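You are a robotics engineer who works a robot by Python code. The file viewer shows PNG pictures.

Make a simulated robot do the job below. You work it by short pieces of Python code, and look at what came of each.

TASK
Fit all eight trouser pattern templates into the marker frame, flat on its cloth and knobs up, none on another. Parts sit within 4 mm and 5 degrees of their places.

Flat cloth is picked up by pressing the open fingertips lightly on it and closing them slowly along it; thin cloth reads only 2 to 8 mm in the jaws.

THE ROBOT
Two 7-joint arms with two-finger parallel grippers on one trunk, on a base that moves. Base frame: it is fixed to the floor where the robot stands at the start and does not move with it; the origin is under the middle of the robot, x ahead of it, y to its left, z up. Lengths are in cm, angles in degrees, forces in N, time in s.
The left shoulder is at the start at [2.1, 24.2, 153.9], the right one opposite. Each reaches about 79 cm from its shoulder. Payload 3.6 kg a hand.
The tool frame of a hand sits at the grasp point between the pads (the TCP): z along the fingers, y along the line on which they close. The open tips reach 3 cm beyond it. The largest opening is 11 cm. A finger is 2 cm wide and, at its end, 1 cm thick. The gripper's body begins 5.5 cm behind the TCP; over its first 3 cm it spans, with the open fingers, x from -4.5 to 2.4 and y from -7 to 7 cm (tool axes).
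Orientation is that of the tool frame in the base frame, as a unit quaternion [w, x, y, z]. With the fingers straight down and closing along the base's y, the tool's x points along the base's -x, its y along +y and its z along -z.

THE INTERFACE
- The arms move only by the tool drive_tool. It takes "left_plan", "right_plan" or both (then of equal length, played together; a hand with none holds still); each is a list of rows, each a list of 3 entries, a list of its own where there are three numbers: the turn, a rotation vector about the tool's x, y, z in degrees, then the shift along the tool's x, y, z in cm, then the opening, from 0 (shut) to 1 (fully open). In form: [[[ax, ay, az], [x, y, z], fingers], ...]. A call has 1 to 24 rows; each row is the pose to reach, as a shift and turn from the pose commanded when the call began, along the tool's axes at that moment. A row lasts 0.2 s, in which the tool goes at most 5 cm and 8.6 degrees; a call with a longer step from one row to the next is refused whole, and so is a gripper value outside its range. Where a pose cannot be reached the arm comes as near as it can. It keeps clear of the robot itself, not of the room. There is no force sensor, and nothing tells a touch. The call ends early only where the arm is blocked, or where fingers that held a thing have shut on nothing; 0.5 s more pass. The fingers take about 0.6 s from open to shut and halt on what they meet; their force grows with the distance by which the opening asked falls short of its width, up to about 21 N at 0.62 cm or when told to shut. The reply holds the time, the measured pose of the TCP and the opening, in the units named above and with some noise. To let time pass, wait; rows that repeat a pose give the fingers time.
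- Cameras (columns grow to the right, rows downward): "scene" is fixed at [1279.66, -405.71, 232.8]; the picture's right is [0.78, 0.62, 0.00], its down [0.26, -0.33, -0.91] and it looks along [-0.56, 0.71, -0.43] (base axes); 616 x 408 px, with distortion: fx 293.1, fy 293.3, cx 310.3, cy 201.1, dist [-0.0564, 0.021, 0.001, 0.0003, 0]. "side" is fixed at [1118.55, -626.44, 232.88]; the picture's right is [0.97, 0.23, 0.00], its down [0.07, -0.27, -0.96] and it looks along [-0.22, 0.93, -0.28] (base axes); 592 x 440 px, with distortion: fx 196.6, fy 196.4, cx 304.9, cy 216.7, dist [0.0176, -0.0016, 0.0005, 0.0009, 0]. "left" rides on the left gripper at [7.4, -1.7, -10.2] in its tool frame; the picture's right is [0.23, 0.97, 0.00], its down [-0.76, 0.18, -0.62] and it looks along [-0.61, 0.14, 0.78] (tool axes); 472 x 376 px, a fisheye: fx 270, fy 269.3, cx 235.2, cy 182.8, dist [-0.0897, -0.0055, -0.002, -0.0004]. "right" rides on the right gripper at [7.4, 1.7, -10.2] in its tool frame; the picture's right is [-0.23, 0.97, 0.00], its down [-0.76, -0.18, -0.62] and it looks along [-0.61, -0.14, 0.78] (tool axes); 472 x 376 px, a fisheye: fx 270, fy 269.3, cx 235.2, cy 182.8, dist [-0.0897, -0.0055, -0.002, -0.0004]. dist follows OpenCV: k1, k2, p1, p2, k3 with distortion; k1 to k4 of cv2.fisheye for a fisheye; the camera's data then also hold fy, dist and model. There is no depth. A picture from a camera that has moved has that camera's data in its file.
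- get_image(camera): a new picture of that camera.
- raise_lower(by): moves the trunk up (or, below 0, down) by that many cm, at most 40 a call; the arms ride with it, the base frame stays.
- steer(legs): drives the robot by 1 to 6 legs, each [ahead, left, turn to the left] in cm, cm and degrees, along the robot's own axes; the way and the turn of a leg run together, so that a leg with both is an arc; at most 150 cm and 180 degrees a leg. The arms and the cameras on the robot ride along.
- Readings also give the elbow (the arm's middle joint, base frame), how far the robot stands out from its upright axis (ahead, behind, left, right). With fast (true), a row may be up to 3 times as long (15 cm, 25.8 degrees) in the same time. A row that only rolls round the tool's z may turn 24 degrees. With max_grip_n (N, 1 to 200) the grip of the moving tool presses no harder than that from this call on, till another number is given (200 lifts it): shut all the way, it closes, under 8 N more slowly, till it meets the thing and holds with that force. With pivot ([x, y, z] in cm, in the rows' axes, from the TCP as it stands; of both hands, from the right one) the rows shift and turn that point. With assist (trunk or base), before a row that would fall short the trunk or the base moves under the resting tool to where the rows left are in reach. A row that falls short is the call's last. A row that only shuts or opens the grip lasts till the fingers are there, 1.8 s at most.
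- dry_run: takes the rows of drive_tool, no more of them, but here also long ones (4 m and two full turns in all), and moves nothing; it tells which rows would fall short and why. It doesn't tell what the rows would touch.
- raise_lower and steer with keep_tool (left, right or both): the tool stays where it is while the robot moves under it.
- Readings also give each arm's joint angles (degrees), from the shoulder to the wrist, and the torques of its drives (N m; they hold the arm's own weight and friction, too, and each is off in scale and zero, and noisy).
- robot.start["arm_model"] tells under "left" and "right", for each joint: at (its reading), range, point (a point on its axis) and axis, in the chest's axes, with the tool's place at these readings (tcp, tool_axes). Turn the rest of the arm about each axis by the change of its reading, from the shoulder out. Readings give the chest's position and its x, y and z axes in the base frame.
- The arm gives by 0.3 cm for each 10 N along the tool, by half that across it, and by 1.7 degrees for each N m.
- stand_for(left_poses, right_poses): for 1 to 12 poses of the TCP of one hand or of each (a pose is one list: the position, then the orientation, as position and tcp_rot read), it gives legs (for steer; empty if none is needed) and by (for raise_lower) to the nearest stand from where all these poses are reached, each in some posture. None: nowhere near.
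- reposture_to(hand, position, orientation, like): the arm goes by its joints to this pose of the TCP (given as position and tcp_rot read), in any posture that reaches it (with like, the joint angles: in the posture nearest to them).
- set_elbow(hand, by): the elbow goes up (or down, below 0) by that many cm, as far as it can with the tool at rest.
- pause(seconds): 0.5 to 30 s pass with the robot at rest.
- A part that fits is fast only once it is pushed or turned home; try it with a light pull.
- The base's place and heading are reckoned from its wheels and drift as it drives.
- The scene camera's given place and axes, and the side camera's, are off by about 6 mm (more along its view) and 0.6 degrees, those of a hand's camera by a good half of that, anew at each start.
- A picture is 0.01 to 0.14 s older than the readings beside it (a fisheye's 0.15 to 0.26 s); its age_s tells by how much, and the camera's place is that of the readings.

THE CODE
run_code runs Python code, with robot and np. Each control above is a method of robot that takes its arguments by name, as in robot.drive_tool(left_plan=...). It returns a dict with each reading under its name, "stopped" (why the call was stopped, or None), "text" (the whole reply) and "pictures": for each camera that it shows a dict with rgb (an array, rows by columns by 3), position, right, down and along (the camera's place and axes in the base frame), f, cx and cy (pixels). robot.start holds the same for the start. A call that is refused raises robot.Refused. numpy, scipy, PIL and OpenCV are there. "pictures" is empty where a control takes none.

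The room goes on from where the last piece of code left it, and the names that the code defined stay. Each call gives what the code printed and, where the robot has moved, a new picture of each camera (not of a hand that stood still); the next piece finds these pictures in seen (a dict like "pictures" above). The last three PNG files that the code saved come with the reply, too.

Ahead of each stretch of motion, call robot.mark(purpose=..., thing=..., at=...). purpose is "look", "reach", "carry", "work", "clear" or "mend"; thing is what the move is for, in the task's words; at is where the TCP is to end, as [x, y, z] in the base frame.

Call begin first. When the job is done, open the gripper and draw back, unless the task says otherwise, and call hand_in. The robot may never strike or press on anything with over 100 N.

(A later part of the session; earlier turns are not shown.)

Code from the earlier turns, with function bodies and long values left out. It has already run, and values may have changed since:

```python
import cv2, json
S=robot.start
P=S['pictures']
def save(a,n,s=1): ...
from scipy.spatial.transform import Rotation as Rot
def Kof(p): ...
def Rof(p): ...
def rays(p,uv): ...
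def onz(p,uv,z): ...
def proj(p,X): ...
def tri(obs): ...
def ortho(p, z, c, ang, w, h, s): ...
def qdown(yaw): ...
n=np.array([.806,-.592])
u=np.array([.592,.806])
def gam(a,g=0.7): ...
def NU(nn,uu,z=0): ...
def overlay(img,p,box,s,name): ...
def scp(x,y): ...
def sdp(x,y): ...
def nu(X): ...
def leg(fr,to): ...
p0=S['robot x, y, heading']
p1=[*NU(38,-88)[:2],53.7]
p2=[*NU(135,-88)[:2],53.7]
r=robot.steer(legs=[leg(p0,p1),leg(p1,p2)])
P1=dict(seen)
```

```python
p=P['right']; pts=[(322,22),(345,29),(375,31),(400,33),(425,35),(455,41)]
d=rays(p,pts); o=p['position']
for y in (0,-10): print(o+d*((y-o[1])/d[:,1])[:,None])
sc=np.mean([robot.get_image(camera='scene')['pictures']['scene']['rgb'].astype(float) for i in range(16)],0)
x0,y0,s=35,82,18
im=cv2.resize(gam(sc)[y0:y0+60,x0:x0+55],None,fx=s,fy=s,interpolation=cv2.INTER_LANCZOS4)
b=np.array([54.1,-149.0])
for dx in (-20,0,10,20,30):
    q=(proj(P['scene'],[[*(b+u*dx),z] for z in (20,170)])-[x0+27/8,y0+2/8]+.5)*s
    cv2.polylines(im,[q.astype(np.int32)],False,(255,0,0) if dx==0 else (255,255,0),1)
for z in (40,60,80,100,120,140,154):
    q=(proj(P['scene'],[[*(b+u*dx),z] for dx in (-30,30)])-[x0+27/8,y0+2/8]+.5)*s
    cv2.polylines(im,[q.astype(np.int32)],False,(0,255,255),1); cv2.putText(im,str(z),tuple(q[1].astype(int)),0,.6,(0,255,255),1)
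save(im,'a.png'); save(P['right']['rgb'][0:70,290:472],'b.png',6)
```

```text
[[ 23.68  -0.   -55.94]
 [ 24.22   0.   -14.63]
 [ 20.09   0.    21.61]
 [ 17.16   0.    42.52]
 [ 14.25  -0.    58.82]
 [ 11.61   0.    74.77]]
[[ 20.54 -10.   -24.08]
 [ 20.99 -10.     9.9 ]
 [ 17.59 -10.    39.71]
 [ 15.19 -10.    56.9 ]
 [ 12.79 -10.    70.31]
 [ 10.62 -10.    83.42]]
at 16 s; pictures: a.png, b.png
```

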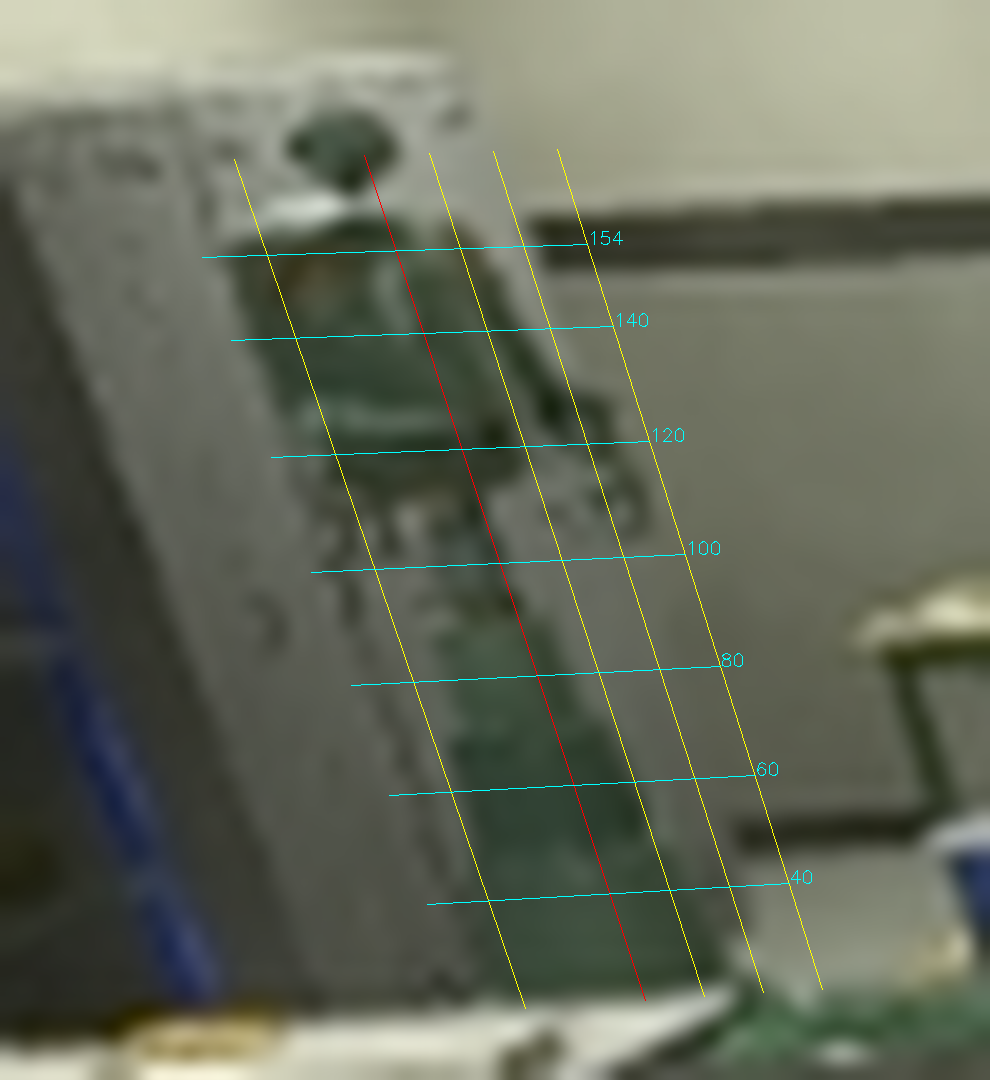

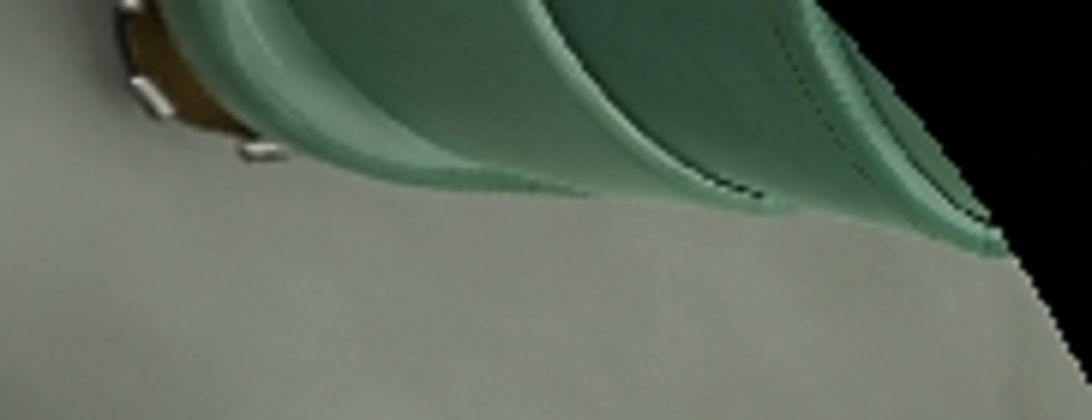

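```python
p3=[*NU(138,17)[:2],143.7]
robot.mark(purpose='reach',thing='trouser pattern templates, from the marker frame side of the table',at=NU(110,21,109))
r=robot.steer(legs=[leg(r['robot x, y, heading'],p3)])
print(p3);print(r['text'])
```

```text
[np.float64(121.292), np.float64(-67.994), 143.7]
t: 24.3
left_position: [100.81, -48.35, 108.96]
left_tcp_rot: [0.001, 0.948, -0.319, 0.001]
left_gripper_width: 10.98
left_joint angles: [18.8, -2.2, -58.8, 90.5, 60.5, -127.5, 106.2]
left_joint torques: [7.82, -6.05, 1.64, 5.35, -0.02, 0.19, 0.1]
left_elbow: [97.75, -77.07, 124.65]
right_position: [145.09, -14.49, 113.23]
right_tcp_rot: [0.002, 0.948, -0.318, 0.001]
right_gripper_width: 10.98
right_joint angles: [37.9, 5.6, 98.0, 103.8, 97.2, 125.1, 27.8]
right_joint torques: [7.04, 7.16, -5.39, 5.12, -0.05, -0.13, -0.08]
right_elbow: [122.44, -32.47, 129.24]
trunk travel left (down, up): [-65.2, 11.1]
robot x, y, heading: [120.66, -69.32, 142.7]
stands out: [33.8, 32.0, 30.4, 65.0]
chest position: [120.63, -68.65, 153.93]
chest axes: [[-0.7972, 0.6038, -0.0038], [-0.6038, -0.7972, 0.0004], [-0.0028, 0.0026, 1.0]]
cut short: leg 1
at 24 s; pictures: scene, right, left, side
```

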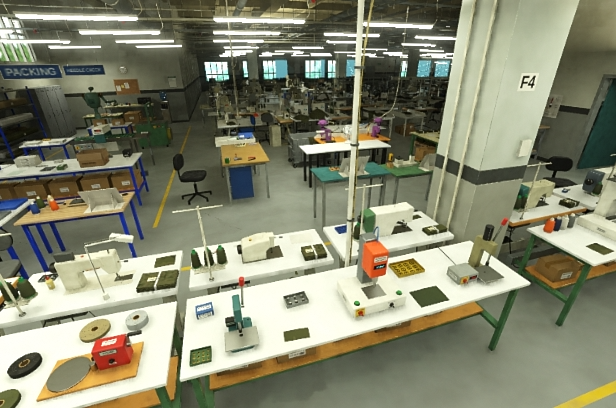

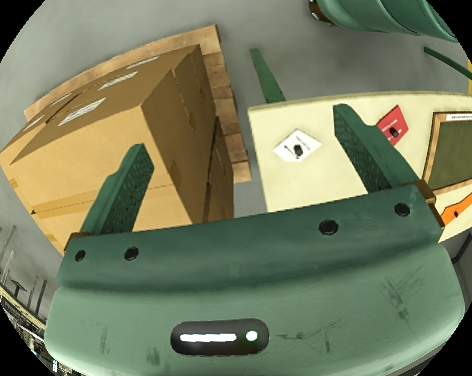

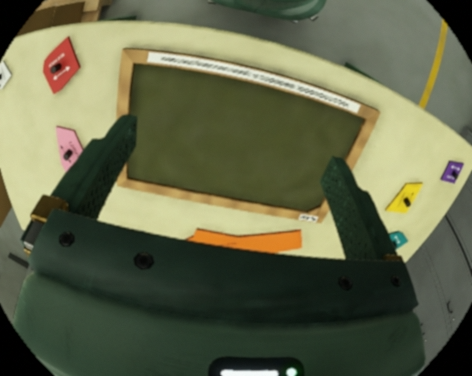

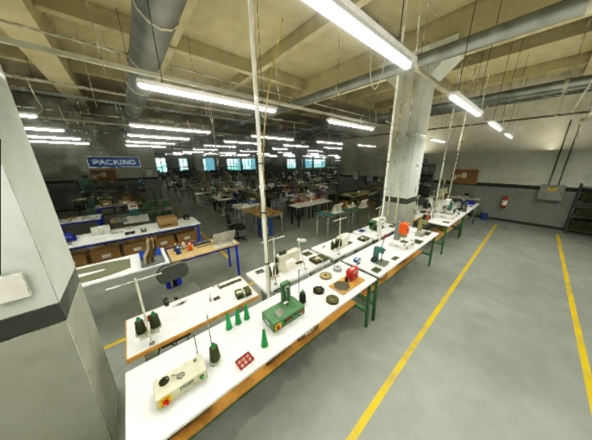

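```python
O=np.array([120.66,-69.32,0]); HW=143.2
RW=Rot.from_euler('z',HW,degrees=True).as_matrix()
def toW(X): return (np.array(X,float)-O)@RW
def toB(X): return np.array(X,float)@RW.T+O
def camW(p):
    q=dict(p); q['position']=toW(p['position'])
    for k in('right','down','along'): q[k]=np.array(p[k])@RW
    return q
def snap(cam,N=8):
    rs=[robot.get_image(camera=cam) for i in range(N)]
    ps=[x['pictures'][cam] for x in rs]
    q=dict(ps[-1]); q['rgb']=np.clip(np.mean([p['rgb'].astype(float) for p in ps],0)+.5,0,255).astype(np.uint8)
    for k in('position','right','down','along'): q[k]=np.mean([p[k] for p in ps],0)
    q=camW(q); q['cam']=cam; q['spread']=np.std([p['position'] for p in ps],0); q['r']={k:v for k,v in rs[-1].items() if k!='pictures'}
    return q
V={}
V['L0']=snap('left');V['R0']=snap('right')
print(V['L0']['r'],V['L0']['spread'])
save(V['L0']['rgb'][::-1,::-1],'a.png',3);save(V['R0']['rgb'][::-1,::-1],'b.png',3)
save(np.vstack([ortho(V[k],84,(48,0),0,130,60,11) for k in('L0','R0')]),'c.png')
```

```text
{'stopped': None, 'text': 'taken', 'taken': ''} [0. 0. 0.]
at 24 s; pictures: a.png, b.png, c.png
```

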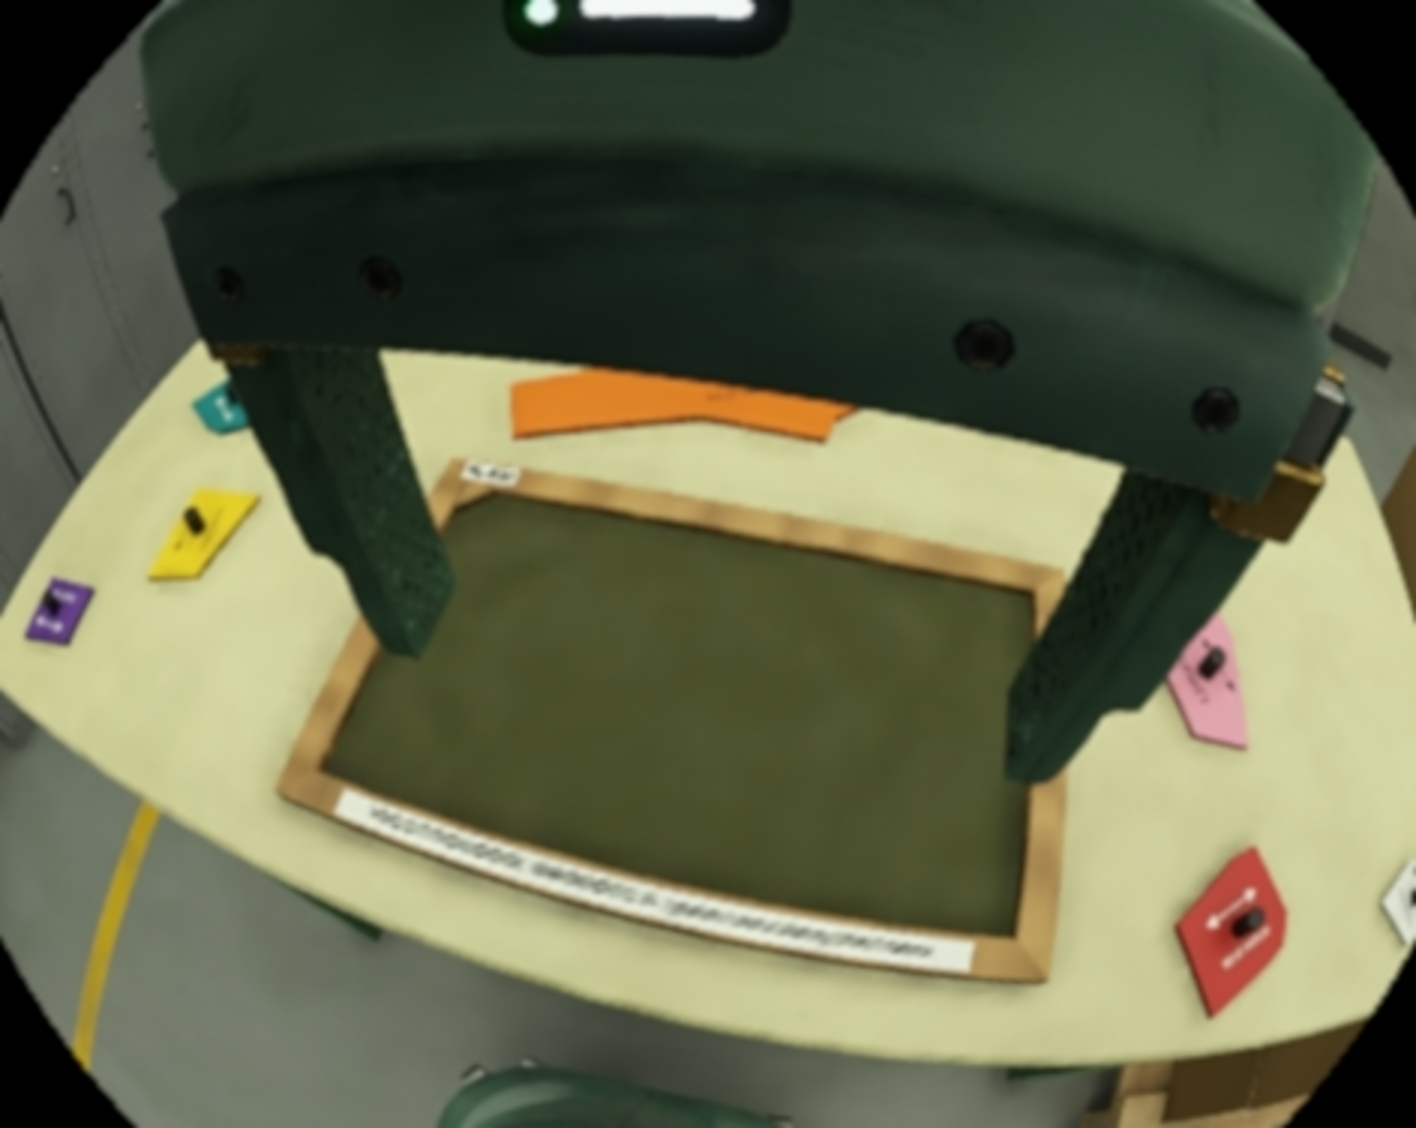

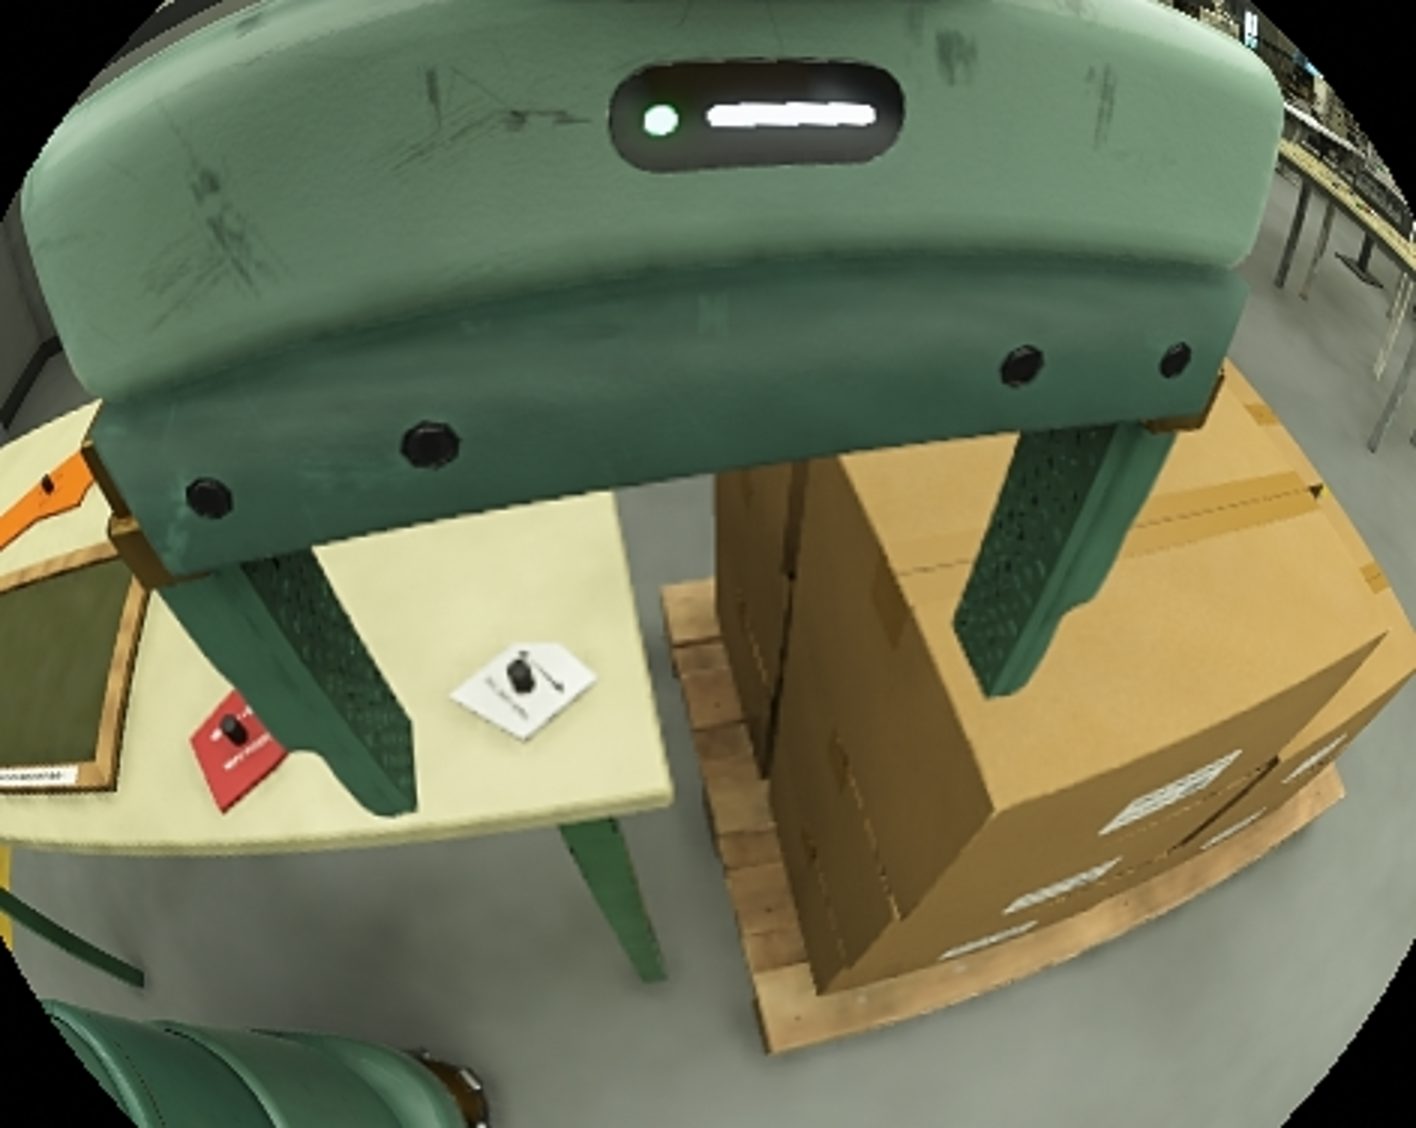

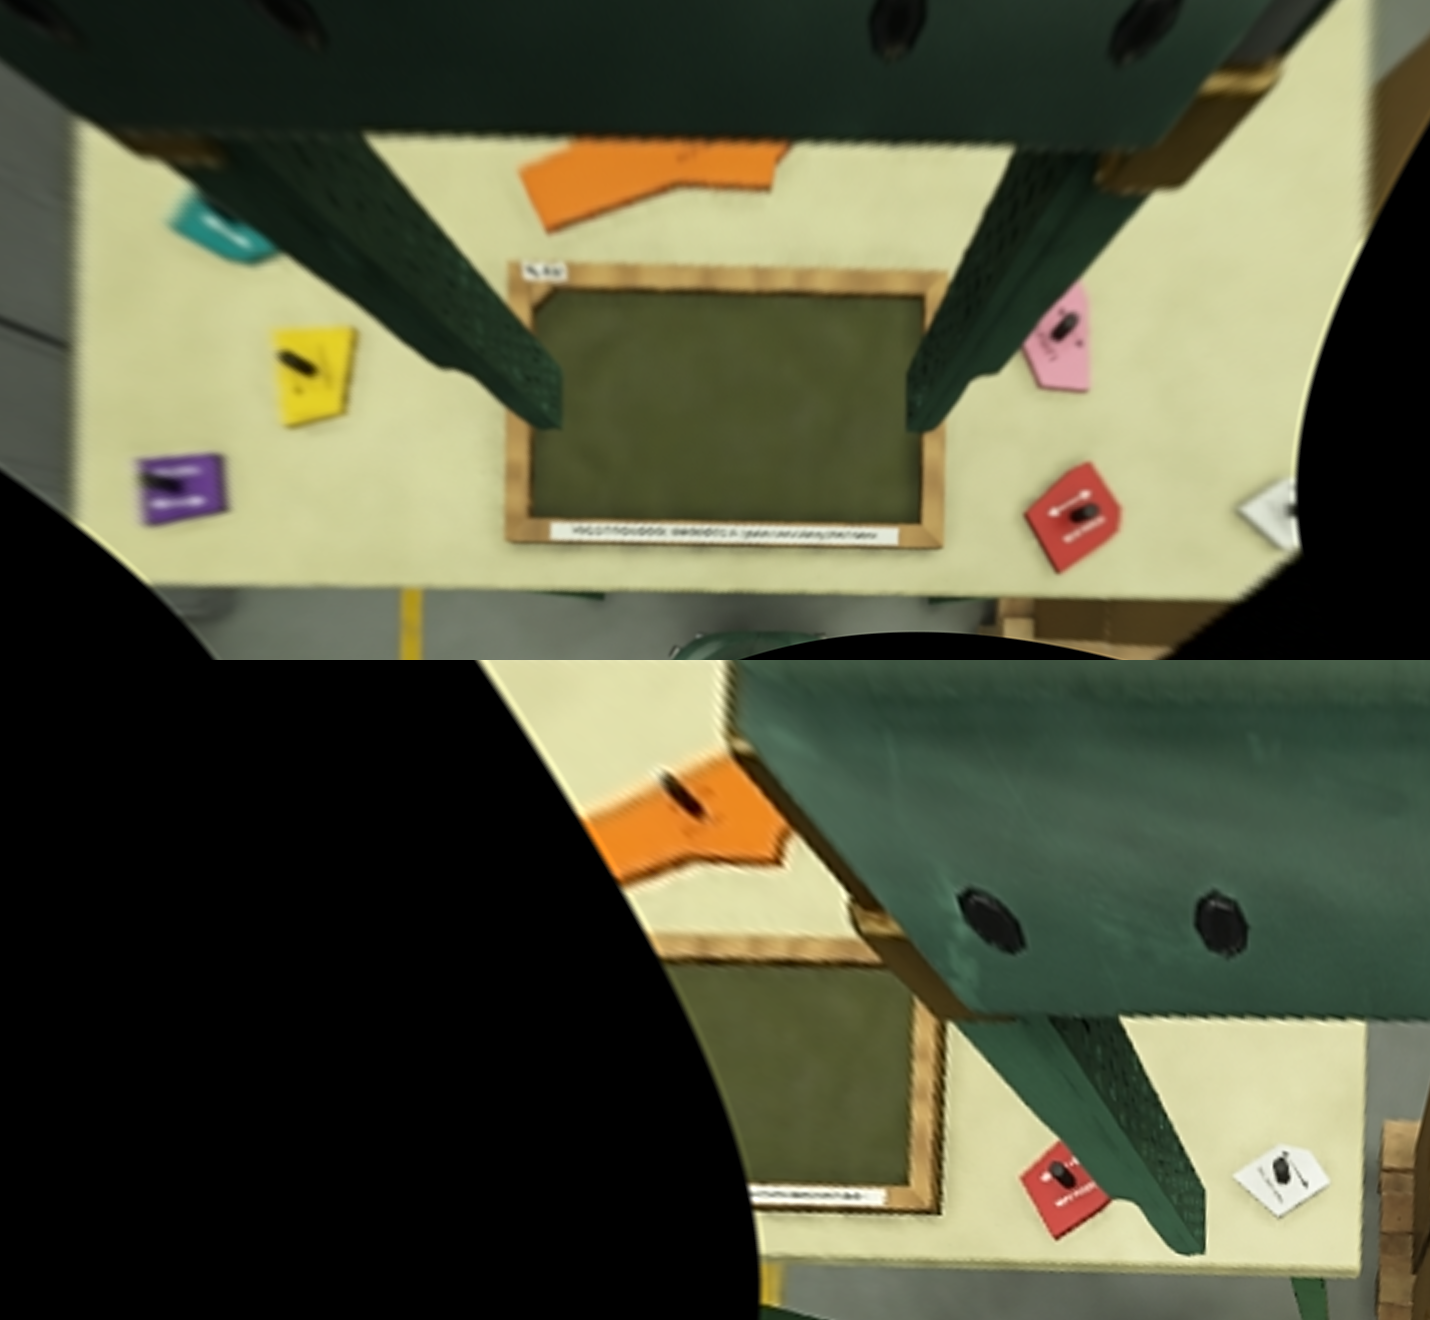

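```python
AM=S['arm_model']
def fk(h,q,full=False):
    m=AM[h]; R=np.eye(3); t=np.zeros(3); pts=[];ax=[]
    for i in range(7):
        a=np.array(m['axis'][i]); a=a/np.linalg.norm(a); p=np.array(m['point'][i])
        pts.append(R@p+t); ax.append(R@a)
        Ri=Rot.from_rotvec(a*np.radians(q[i]-m['at'][i])).as_matrix()
        t=t+R@(p-Ri@p); R=R@Ri
    pos=R@np.array(m['tcp'])+t; Rt=R@np.array(m['tool_axes']).T
    return (pos,Rt,np.array(pts),np.array(ax)) if full else (pos,Rt)
for j4 in (2,10,20,30,45,60,90,120,144):
    q=list(AM['left']['at']);q[3]=j4
    pos,Rt,pts,ax=fk('left',q,True); print(j4,np.linalg.norm(pts[5]-pts[1]))
def Rtool(yaw,tilt=0):  # in W; tilt>0: fingers lean away from the camera side
    return (Rot.from_euler('z',yaw,degrees=True)*Rot.from_euler('y',180-tilt,degrees=True)).as_matrix()
def quatB(Rw):
    q=Rot.from_matrix(RW@Rw).as_quat(); return [q[3],q[0],q[1],q[2]]
def poseW(r,h):
    q=r[h+'_tcp_rot']; return toW(r[h+'_position']),RW.T@Rot.from_quat([q[1],q[2],q[3],q[0]]).as_matrix()
def row(cur,p,R,g):
    return [list(map(float,np.degrees(Rot.from_matrix(cur[1].T@R).as_rotvec()))),list(map(float,cur[1].T@(np.array(p)-cur[0]))),float(g)]
last=r
for h,p in [('left',(64,1.5,88)),('left',(58,43,88)),('right',(65,-30,88)),('right',(31,-52,88)),('left',(40,0,88))]:
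    d=robot.dry_run(**{h+'_plan':[row(poseW(last,h),p,Rtool(0),1)]}); print(h,p,d['text'])
def PB(p,yaw=0,tilt=0): return [*map(float,toB(p)),*map(float,quatB(Rtool(yaw,tilt)))]
print(robot.stand_for(left_poses=[PB((64,1.5,88)),PB((58,43,88)),PB((34,48,88)),PB((34,0,88))],right_poses=[PB((65,-30,88)),PB((31,-52,88)),PB((34,0,88))])['text'])
print(robot.stand_for(left_poses=[PB((58,43,88)),PB((34,48,88)),PB((34,0,88)),PB((48,-14,88))],right_poses=[PB((31,-52,88)),PB((34,0,88)),PB((48,12,88))])['text'])
a=robot.get_image(camera='left')['pictures']['left']['rgb'].astype(float);b=robot.get_image(camera='left')['pictures']['left']['rgb'];print(np.std(a-b))
```

```text
2 60.09882148275744
10 60.28628152268566
20 60.10825185835117
30 59.47348440019342
45 57.67651606158914
60 54.89453187488961
90 46.58336077195302
120 35.112438583632745
144 24.19389914021762
left (64, 1.5, 88) left hand would fall short: row 1 (row 1: the arm is stretched; short by 23.3 cm and 0.0 degrees; the last pose is in reach with the trunk moved by -50.0 cm; with assist the robot looks for a place from which the rows are in reach)
left (58, 43, 88) left hand would fall short: row 1 (row 1: the arm is stretched; short by 20.4 cm and 0.0 degrees; the last pose is in reach with the trunk moved by -35.0 cm; with assist the robot looks for a place from which the rows are in reach)
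right (65, -30, 88) right hand would fall short: row 1 (row 1: the arm is stretched; short by 22.9 cm and 0.0 degrees; the last pose is in reach with the trunk moved by -45.0 cm; with assist the robot looks for a place from which the rows are in reach)
right (31, -52, 88) right hand would fall short: row 1 (row 1: the arm is stretched; short by 1.4 cm and 0.0 degrees; the last pose is in reach with the trunk moved by -10.0 cm; with assist the robot looks for a place from which the rows are in reach)
left (40, 0, 88) left hand would fall short: row 1 (row 1: the arm would meet the robot's body; short by 6.1 cm and 0.0 degrees; the last pose is in reach with the trunk moved by -15.0 cm; with assist the robot looks for a place from which the rows are in reach)
legs: [[0.0, -7.5, 0.0]]
by: -40.0
legs: [[0.0, 7.5, 0.0], [0.0, 0.0, -15.0]]
by: -50.0
1.41623613196639
at 24 s; pictures: scene, side
```

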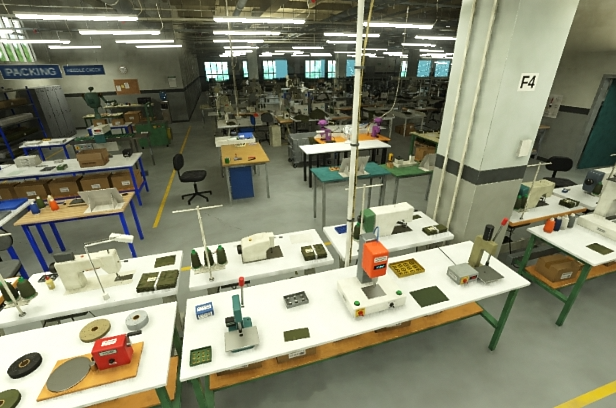

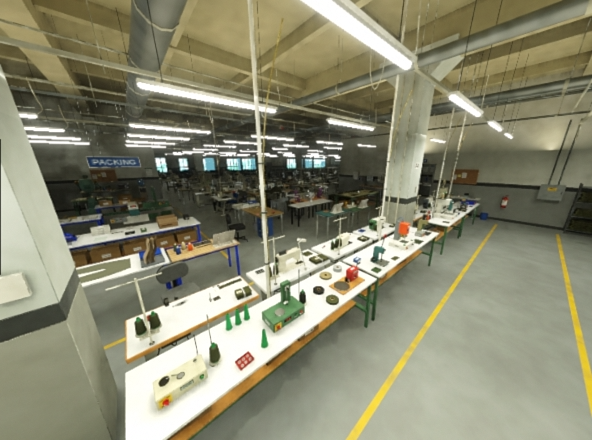

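```python
def ease(N):
    t=np.arange(1,N+1)/N; a=0.25
    v=1/(1-a)
    return np.where(t<a,v*t*t/(2*a),np.where(t>1-a,1-v*(1-t)**2/(2*a),v*(t-a/2)))
GR={'left':1.0,'right':1.0}
def line_rows(h,p,R,g=None,N=None,step=4.0):
    cur=poseW(last,h); rv=Rot.from_matrix(cur[1].T@R).as_rotvec(); g0=GR[h]; g=g0 if g is None else g
    if N is None: N=max(2,int(np.ceil(max(np.linalg.norm(np.array(p)-cur[0])/step,np.degrees(np.linalg.norm(rv))/8.2)/0.75)))
    return [row(cur,cur[0]+(np.array(p)-cur[0])*s,cur[1]@Rot.from_rotvec(rv*s).as_matrix(),g0+(g-g0)*s) for s in ease(N)]
def yawtilt(R):
    return np.degrees(np.arctan2(-R[0,1],R[1,1])),np.degrees(np.arcsin(R[2,0]))*-1,np.degrees(np.arcsin(R[2,1]))
def show(r=None):
    r=r or last
    print('t',r['t'],'stopped',r['stopped'],'chest',toW(r['chest position']),(np.array(r['chest axes'])@RW)[0],'travel',r['trunk travel left (down, up)'],'out',r['stands out'],'base',toW([*r['robot x, y, heading'][:2],0])[:2],r['robot x, y, heading'][2])
    for h in('left','right'):
        p,R=poseW(r,h); print(h,p,np.array(yawtilt(R)),'w',r[h+'_gripper_width'],'q',r[h+'_joint angles'],'elbow',toW(r[h+'_elbow']))
    ex={k:v for k,v in r.items() if k not in S}
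    if ex: print(ex)
def drive(left=None,right=None,**kw):
    global last
    a={}
    if left: a['left_plan']=left
    if right: a['right_plan']=right
    last=robot.drive_tool(**a,**kw)
    if left: GR['left']=left[-1][2]
    if right: GR['right']=right[-1][2]
    show()
Lr=line_rows('left',(51,24,109),Rtool(0),N=13); Rr=line_rows('right',(36,-25,114),Rtool(0),N=13)
print(robot.dry_run(left_plan=Lr,right_plan=Rr))
```

```text
{'stopped': None, 'text': 'every row is in reach', 'every row is in reach': '', 'pictures': {}}
at 24 s; pictures: scene, side
```

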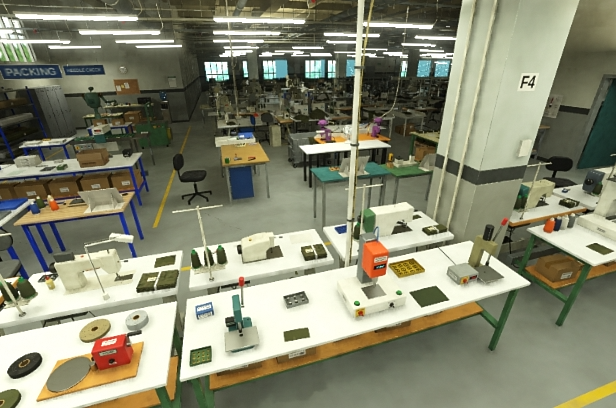

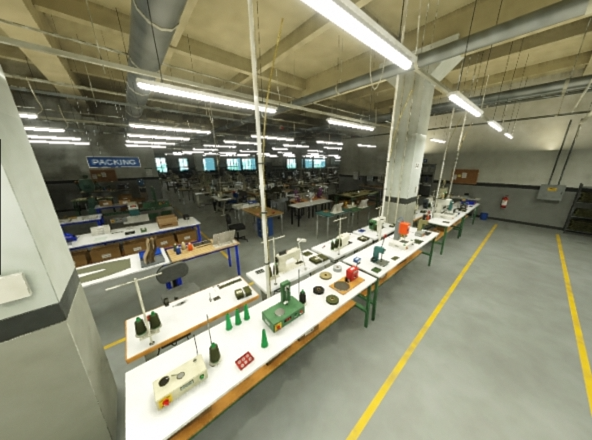

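```python
def mark(purpose,thing,p): robot.mark(purpose=purpose,thing=thing,at=[float(x) for x in toB(p)])
def view(name,cam):
    q=snap(cam); q['tcp']=poseW(last,cam); q['w']=last[cam+'_gripper_width']; q['r']={k:v for k,v in last.items() if k!='pictures'}; V[name]=q; return q
for k,c in(('L0','left'),('R0','right')): V[k]['tcp']=poseW(last,c); V[k]['w']=10.98
mark('look','shapes of the trouser pattern templates',(36,-25,114))
drive(Lr,Rr)
view('L1','left');view('R1','right')
save(V['L1']['rgb'][::-1,::-1],'a.png',3);save(V['R1']['rgb'][::-1,::-1],'b.png',3)
save(np.vstack([ortho(V[k],84.5,(52,0),0,130,60,11) for k in('L1','R1')]),'c.png')
```

```text
t 28.7 stopped None chest [  0.32  -0.46 153.87] [ 1.   -0.01 -0.  ] travel [-65.2, 11.1] out [56.3, 32.0, 40.6, 31.2] base [-0.01  0.02] 142.6
left [ 50.74  24.23 109.09] [ 0.18  0.07 -0.22] w 10.98 q [39.4, 19.9, -37.7, 60.9, 69.7, -104.6, 53.1] elbow [ 23.28  32.42 132.23]
right [ 36.01 -24.79 113.8 ] [-0.03  0.25 -0.4 ] w 10.98 q [6.8, -5.8, 4.4, 108.9, 108.4, 153.1, 108.4] elbow [  8.64 -21.48 123.46]
{"left joints allow a turn about the tool's z of": [230.0, -160.0], "right joints allow a turn about the tool's z of": [0.0, -330.0]}
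at 29 s; pictures: scene, right, left, side, a.png, b.png, c.png
```

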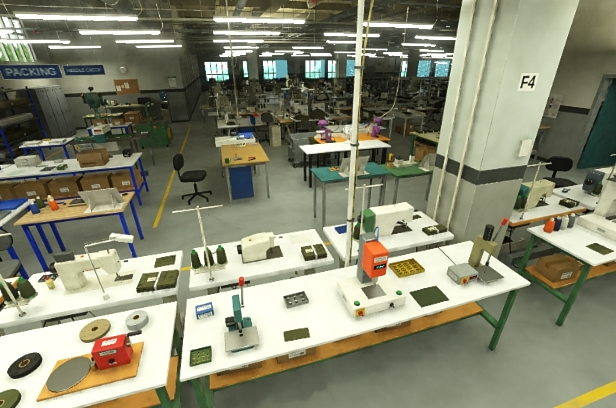

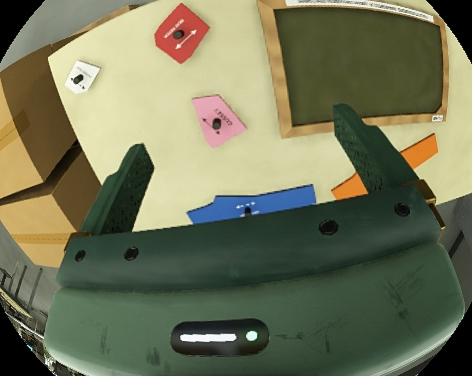

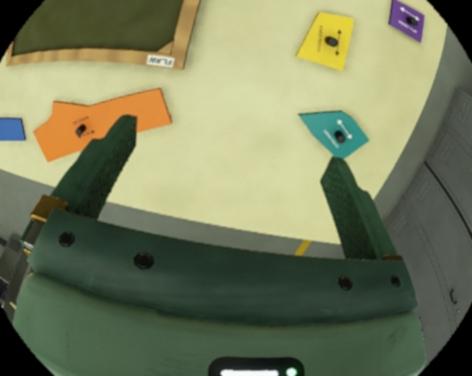

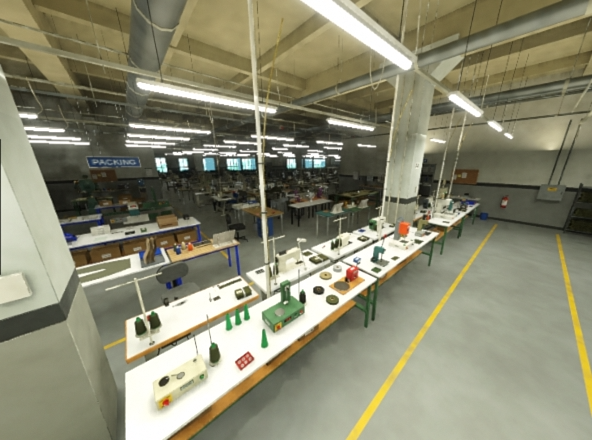

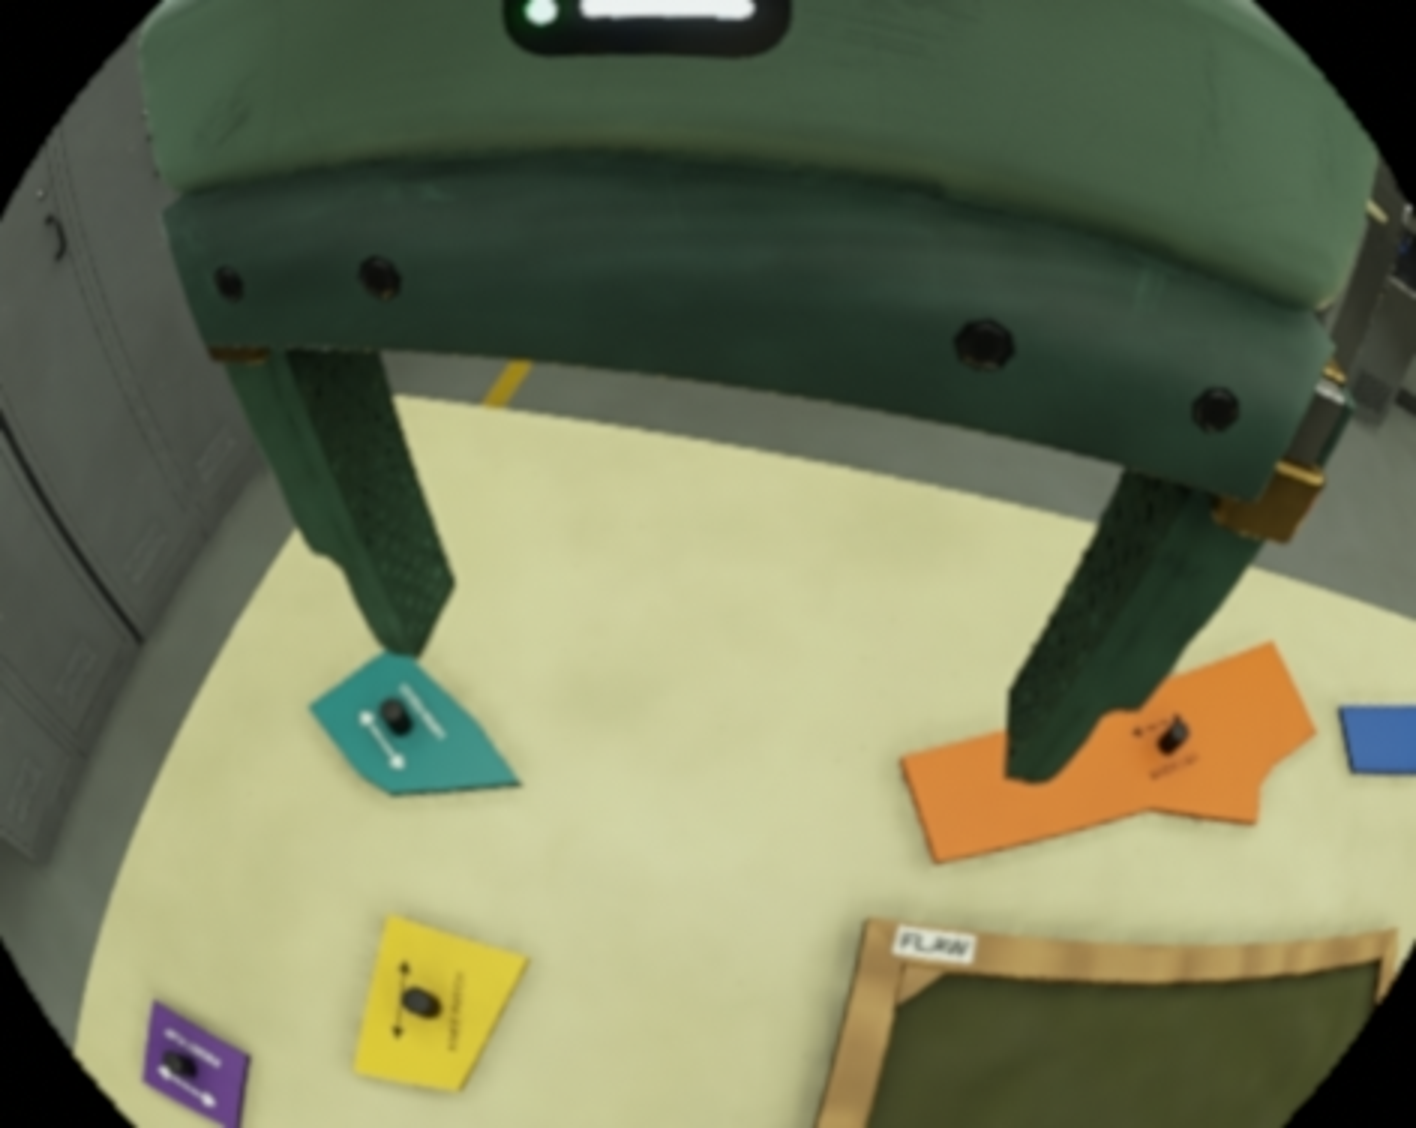

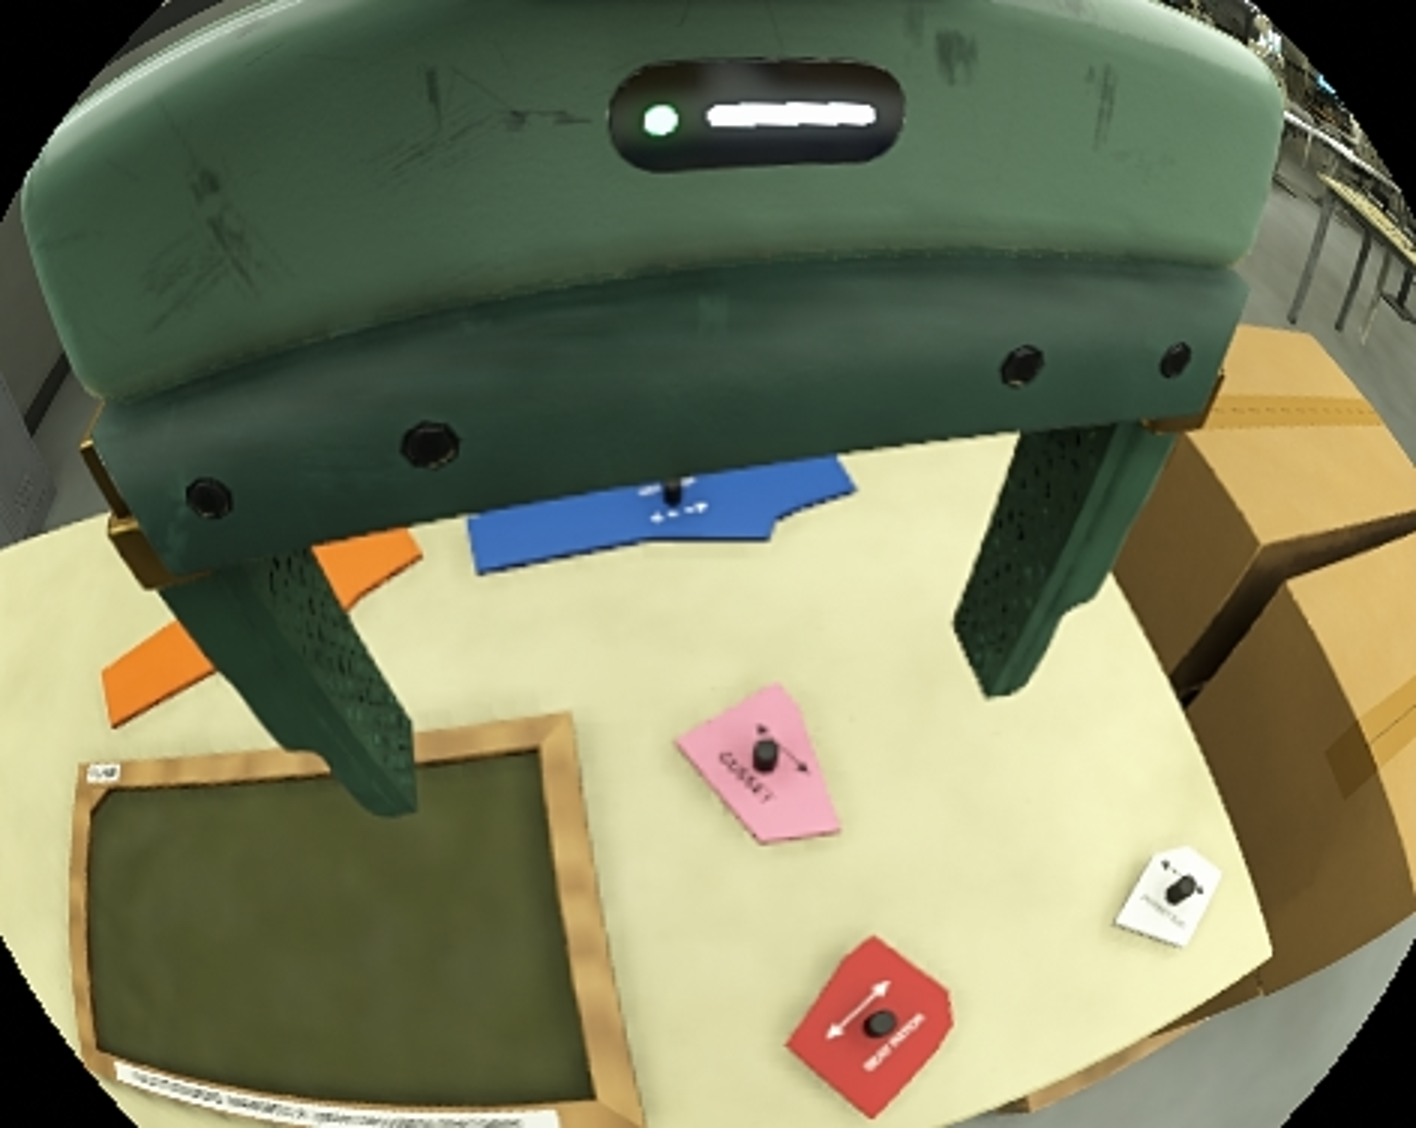

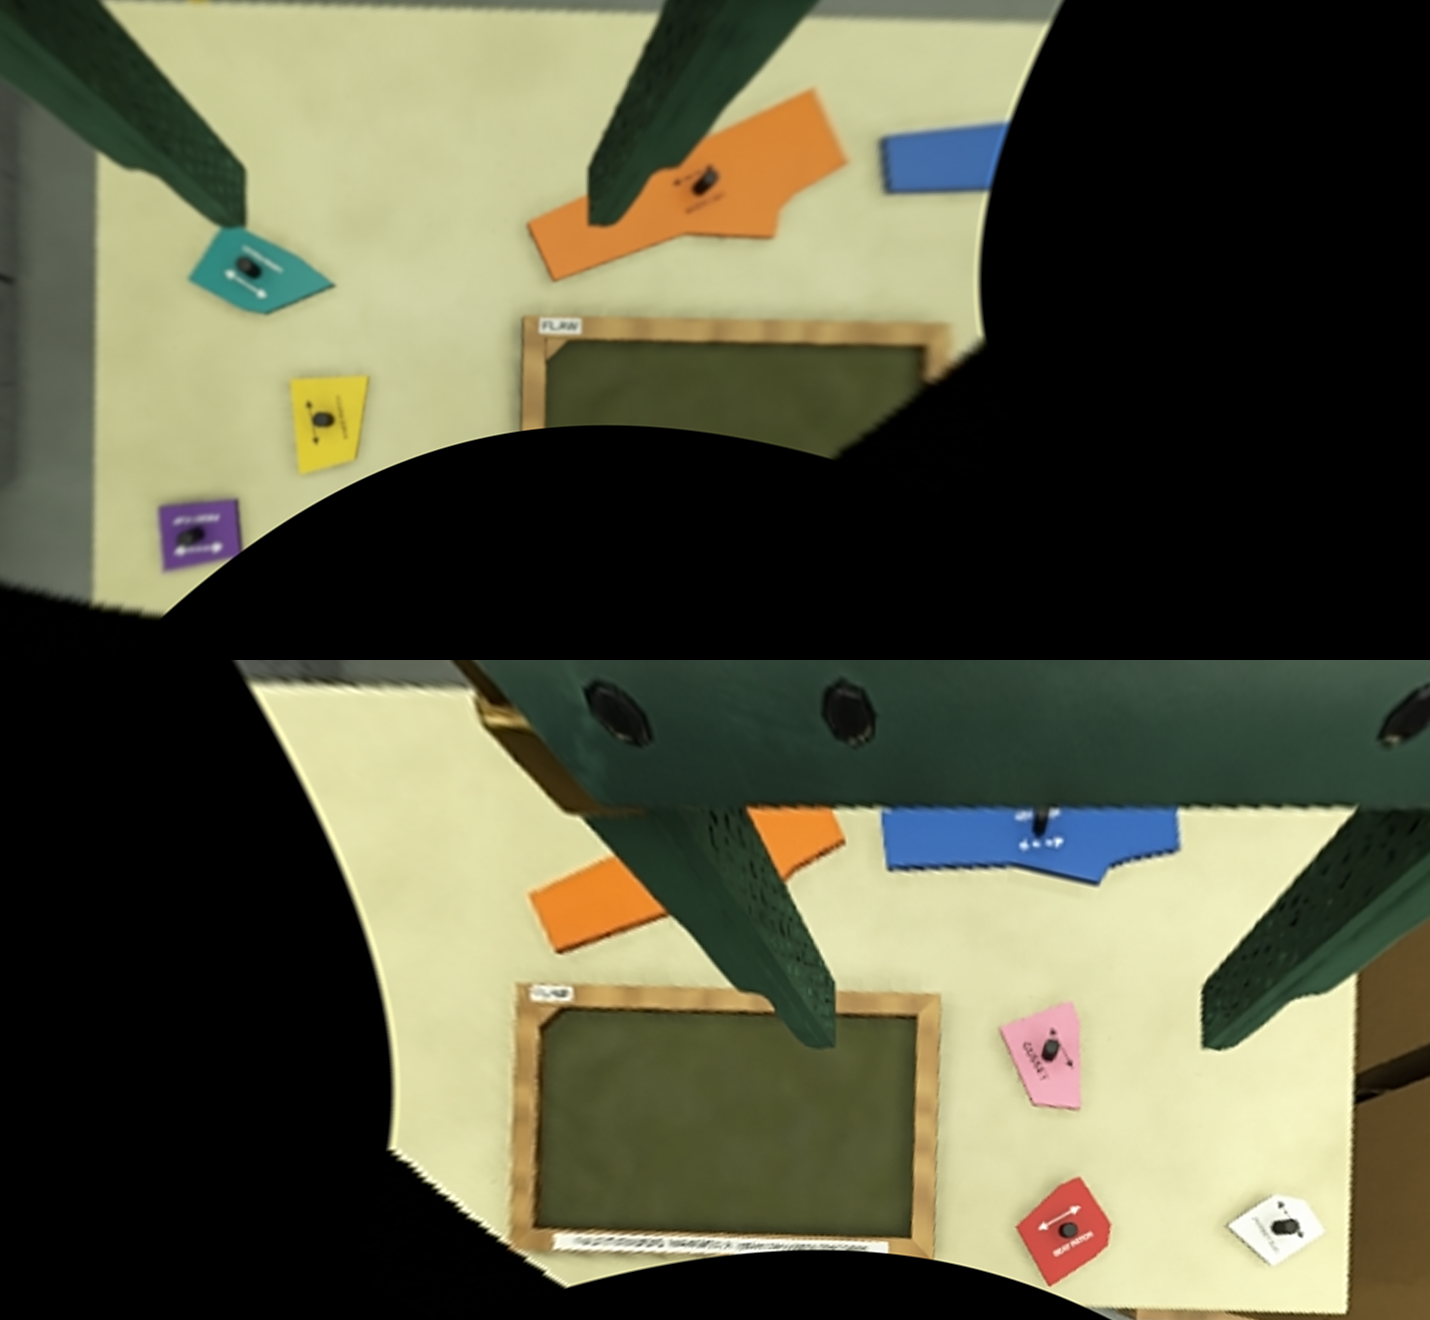

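```python
def grid(im,c,w,h,s,lab=''):
    im=np.ascontiguousarray(im.copy())
    for x in range(int(c[0]-h/2)+1,int(c[0]+h/2)+1):
        for y in range(int(np.floor(c[1]-w/2))+1,int(np.floor(c[1]+w/2))+1):
            if x%2==0 and y%2==0: cv2.circle(im,(int(round(w*s/2-(y-c[1])*s)),int(round(h*s/2-(x-c[0])*s))),1,(0,0,255),-1)
    cv2.putText(im,f'{lab} {c}',(3,14),0,.5,(0,0,0),1); return im
def oz(k,c,w=16,h=16,s=30,z=84.5): return grid(ortho(V[k],z,c,0,w,h,s),c,w,h,s,k)
save(np.vstack([np.hstack([oz('L1',(58,41)),oz('L1',(44,35)),oz('L1',(34,47))]),np.hstack([oz('R1',(46,-30)),oz('R1',(30,-32)),oz('R0',(30,-52))])]),'a.png')
save(np.vstack([oz('L1',(65,2),36,20,30),oz('R1',(66,-28),36,14,30)]),'b.png')
save(np.vstack([ortho(V[k],85,(29.5,-1),0,36,5,42) for k in('L0','R1','R0')]),'c.png')
```

```text
at 29 s; pictures: a.png, b.png, c.png
```

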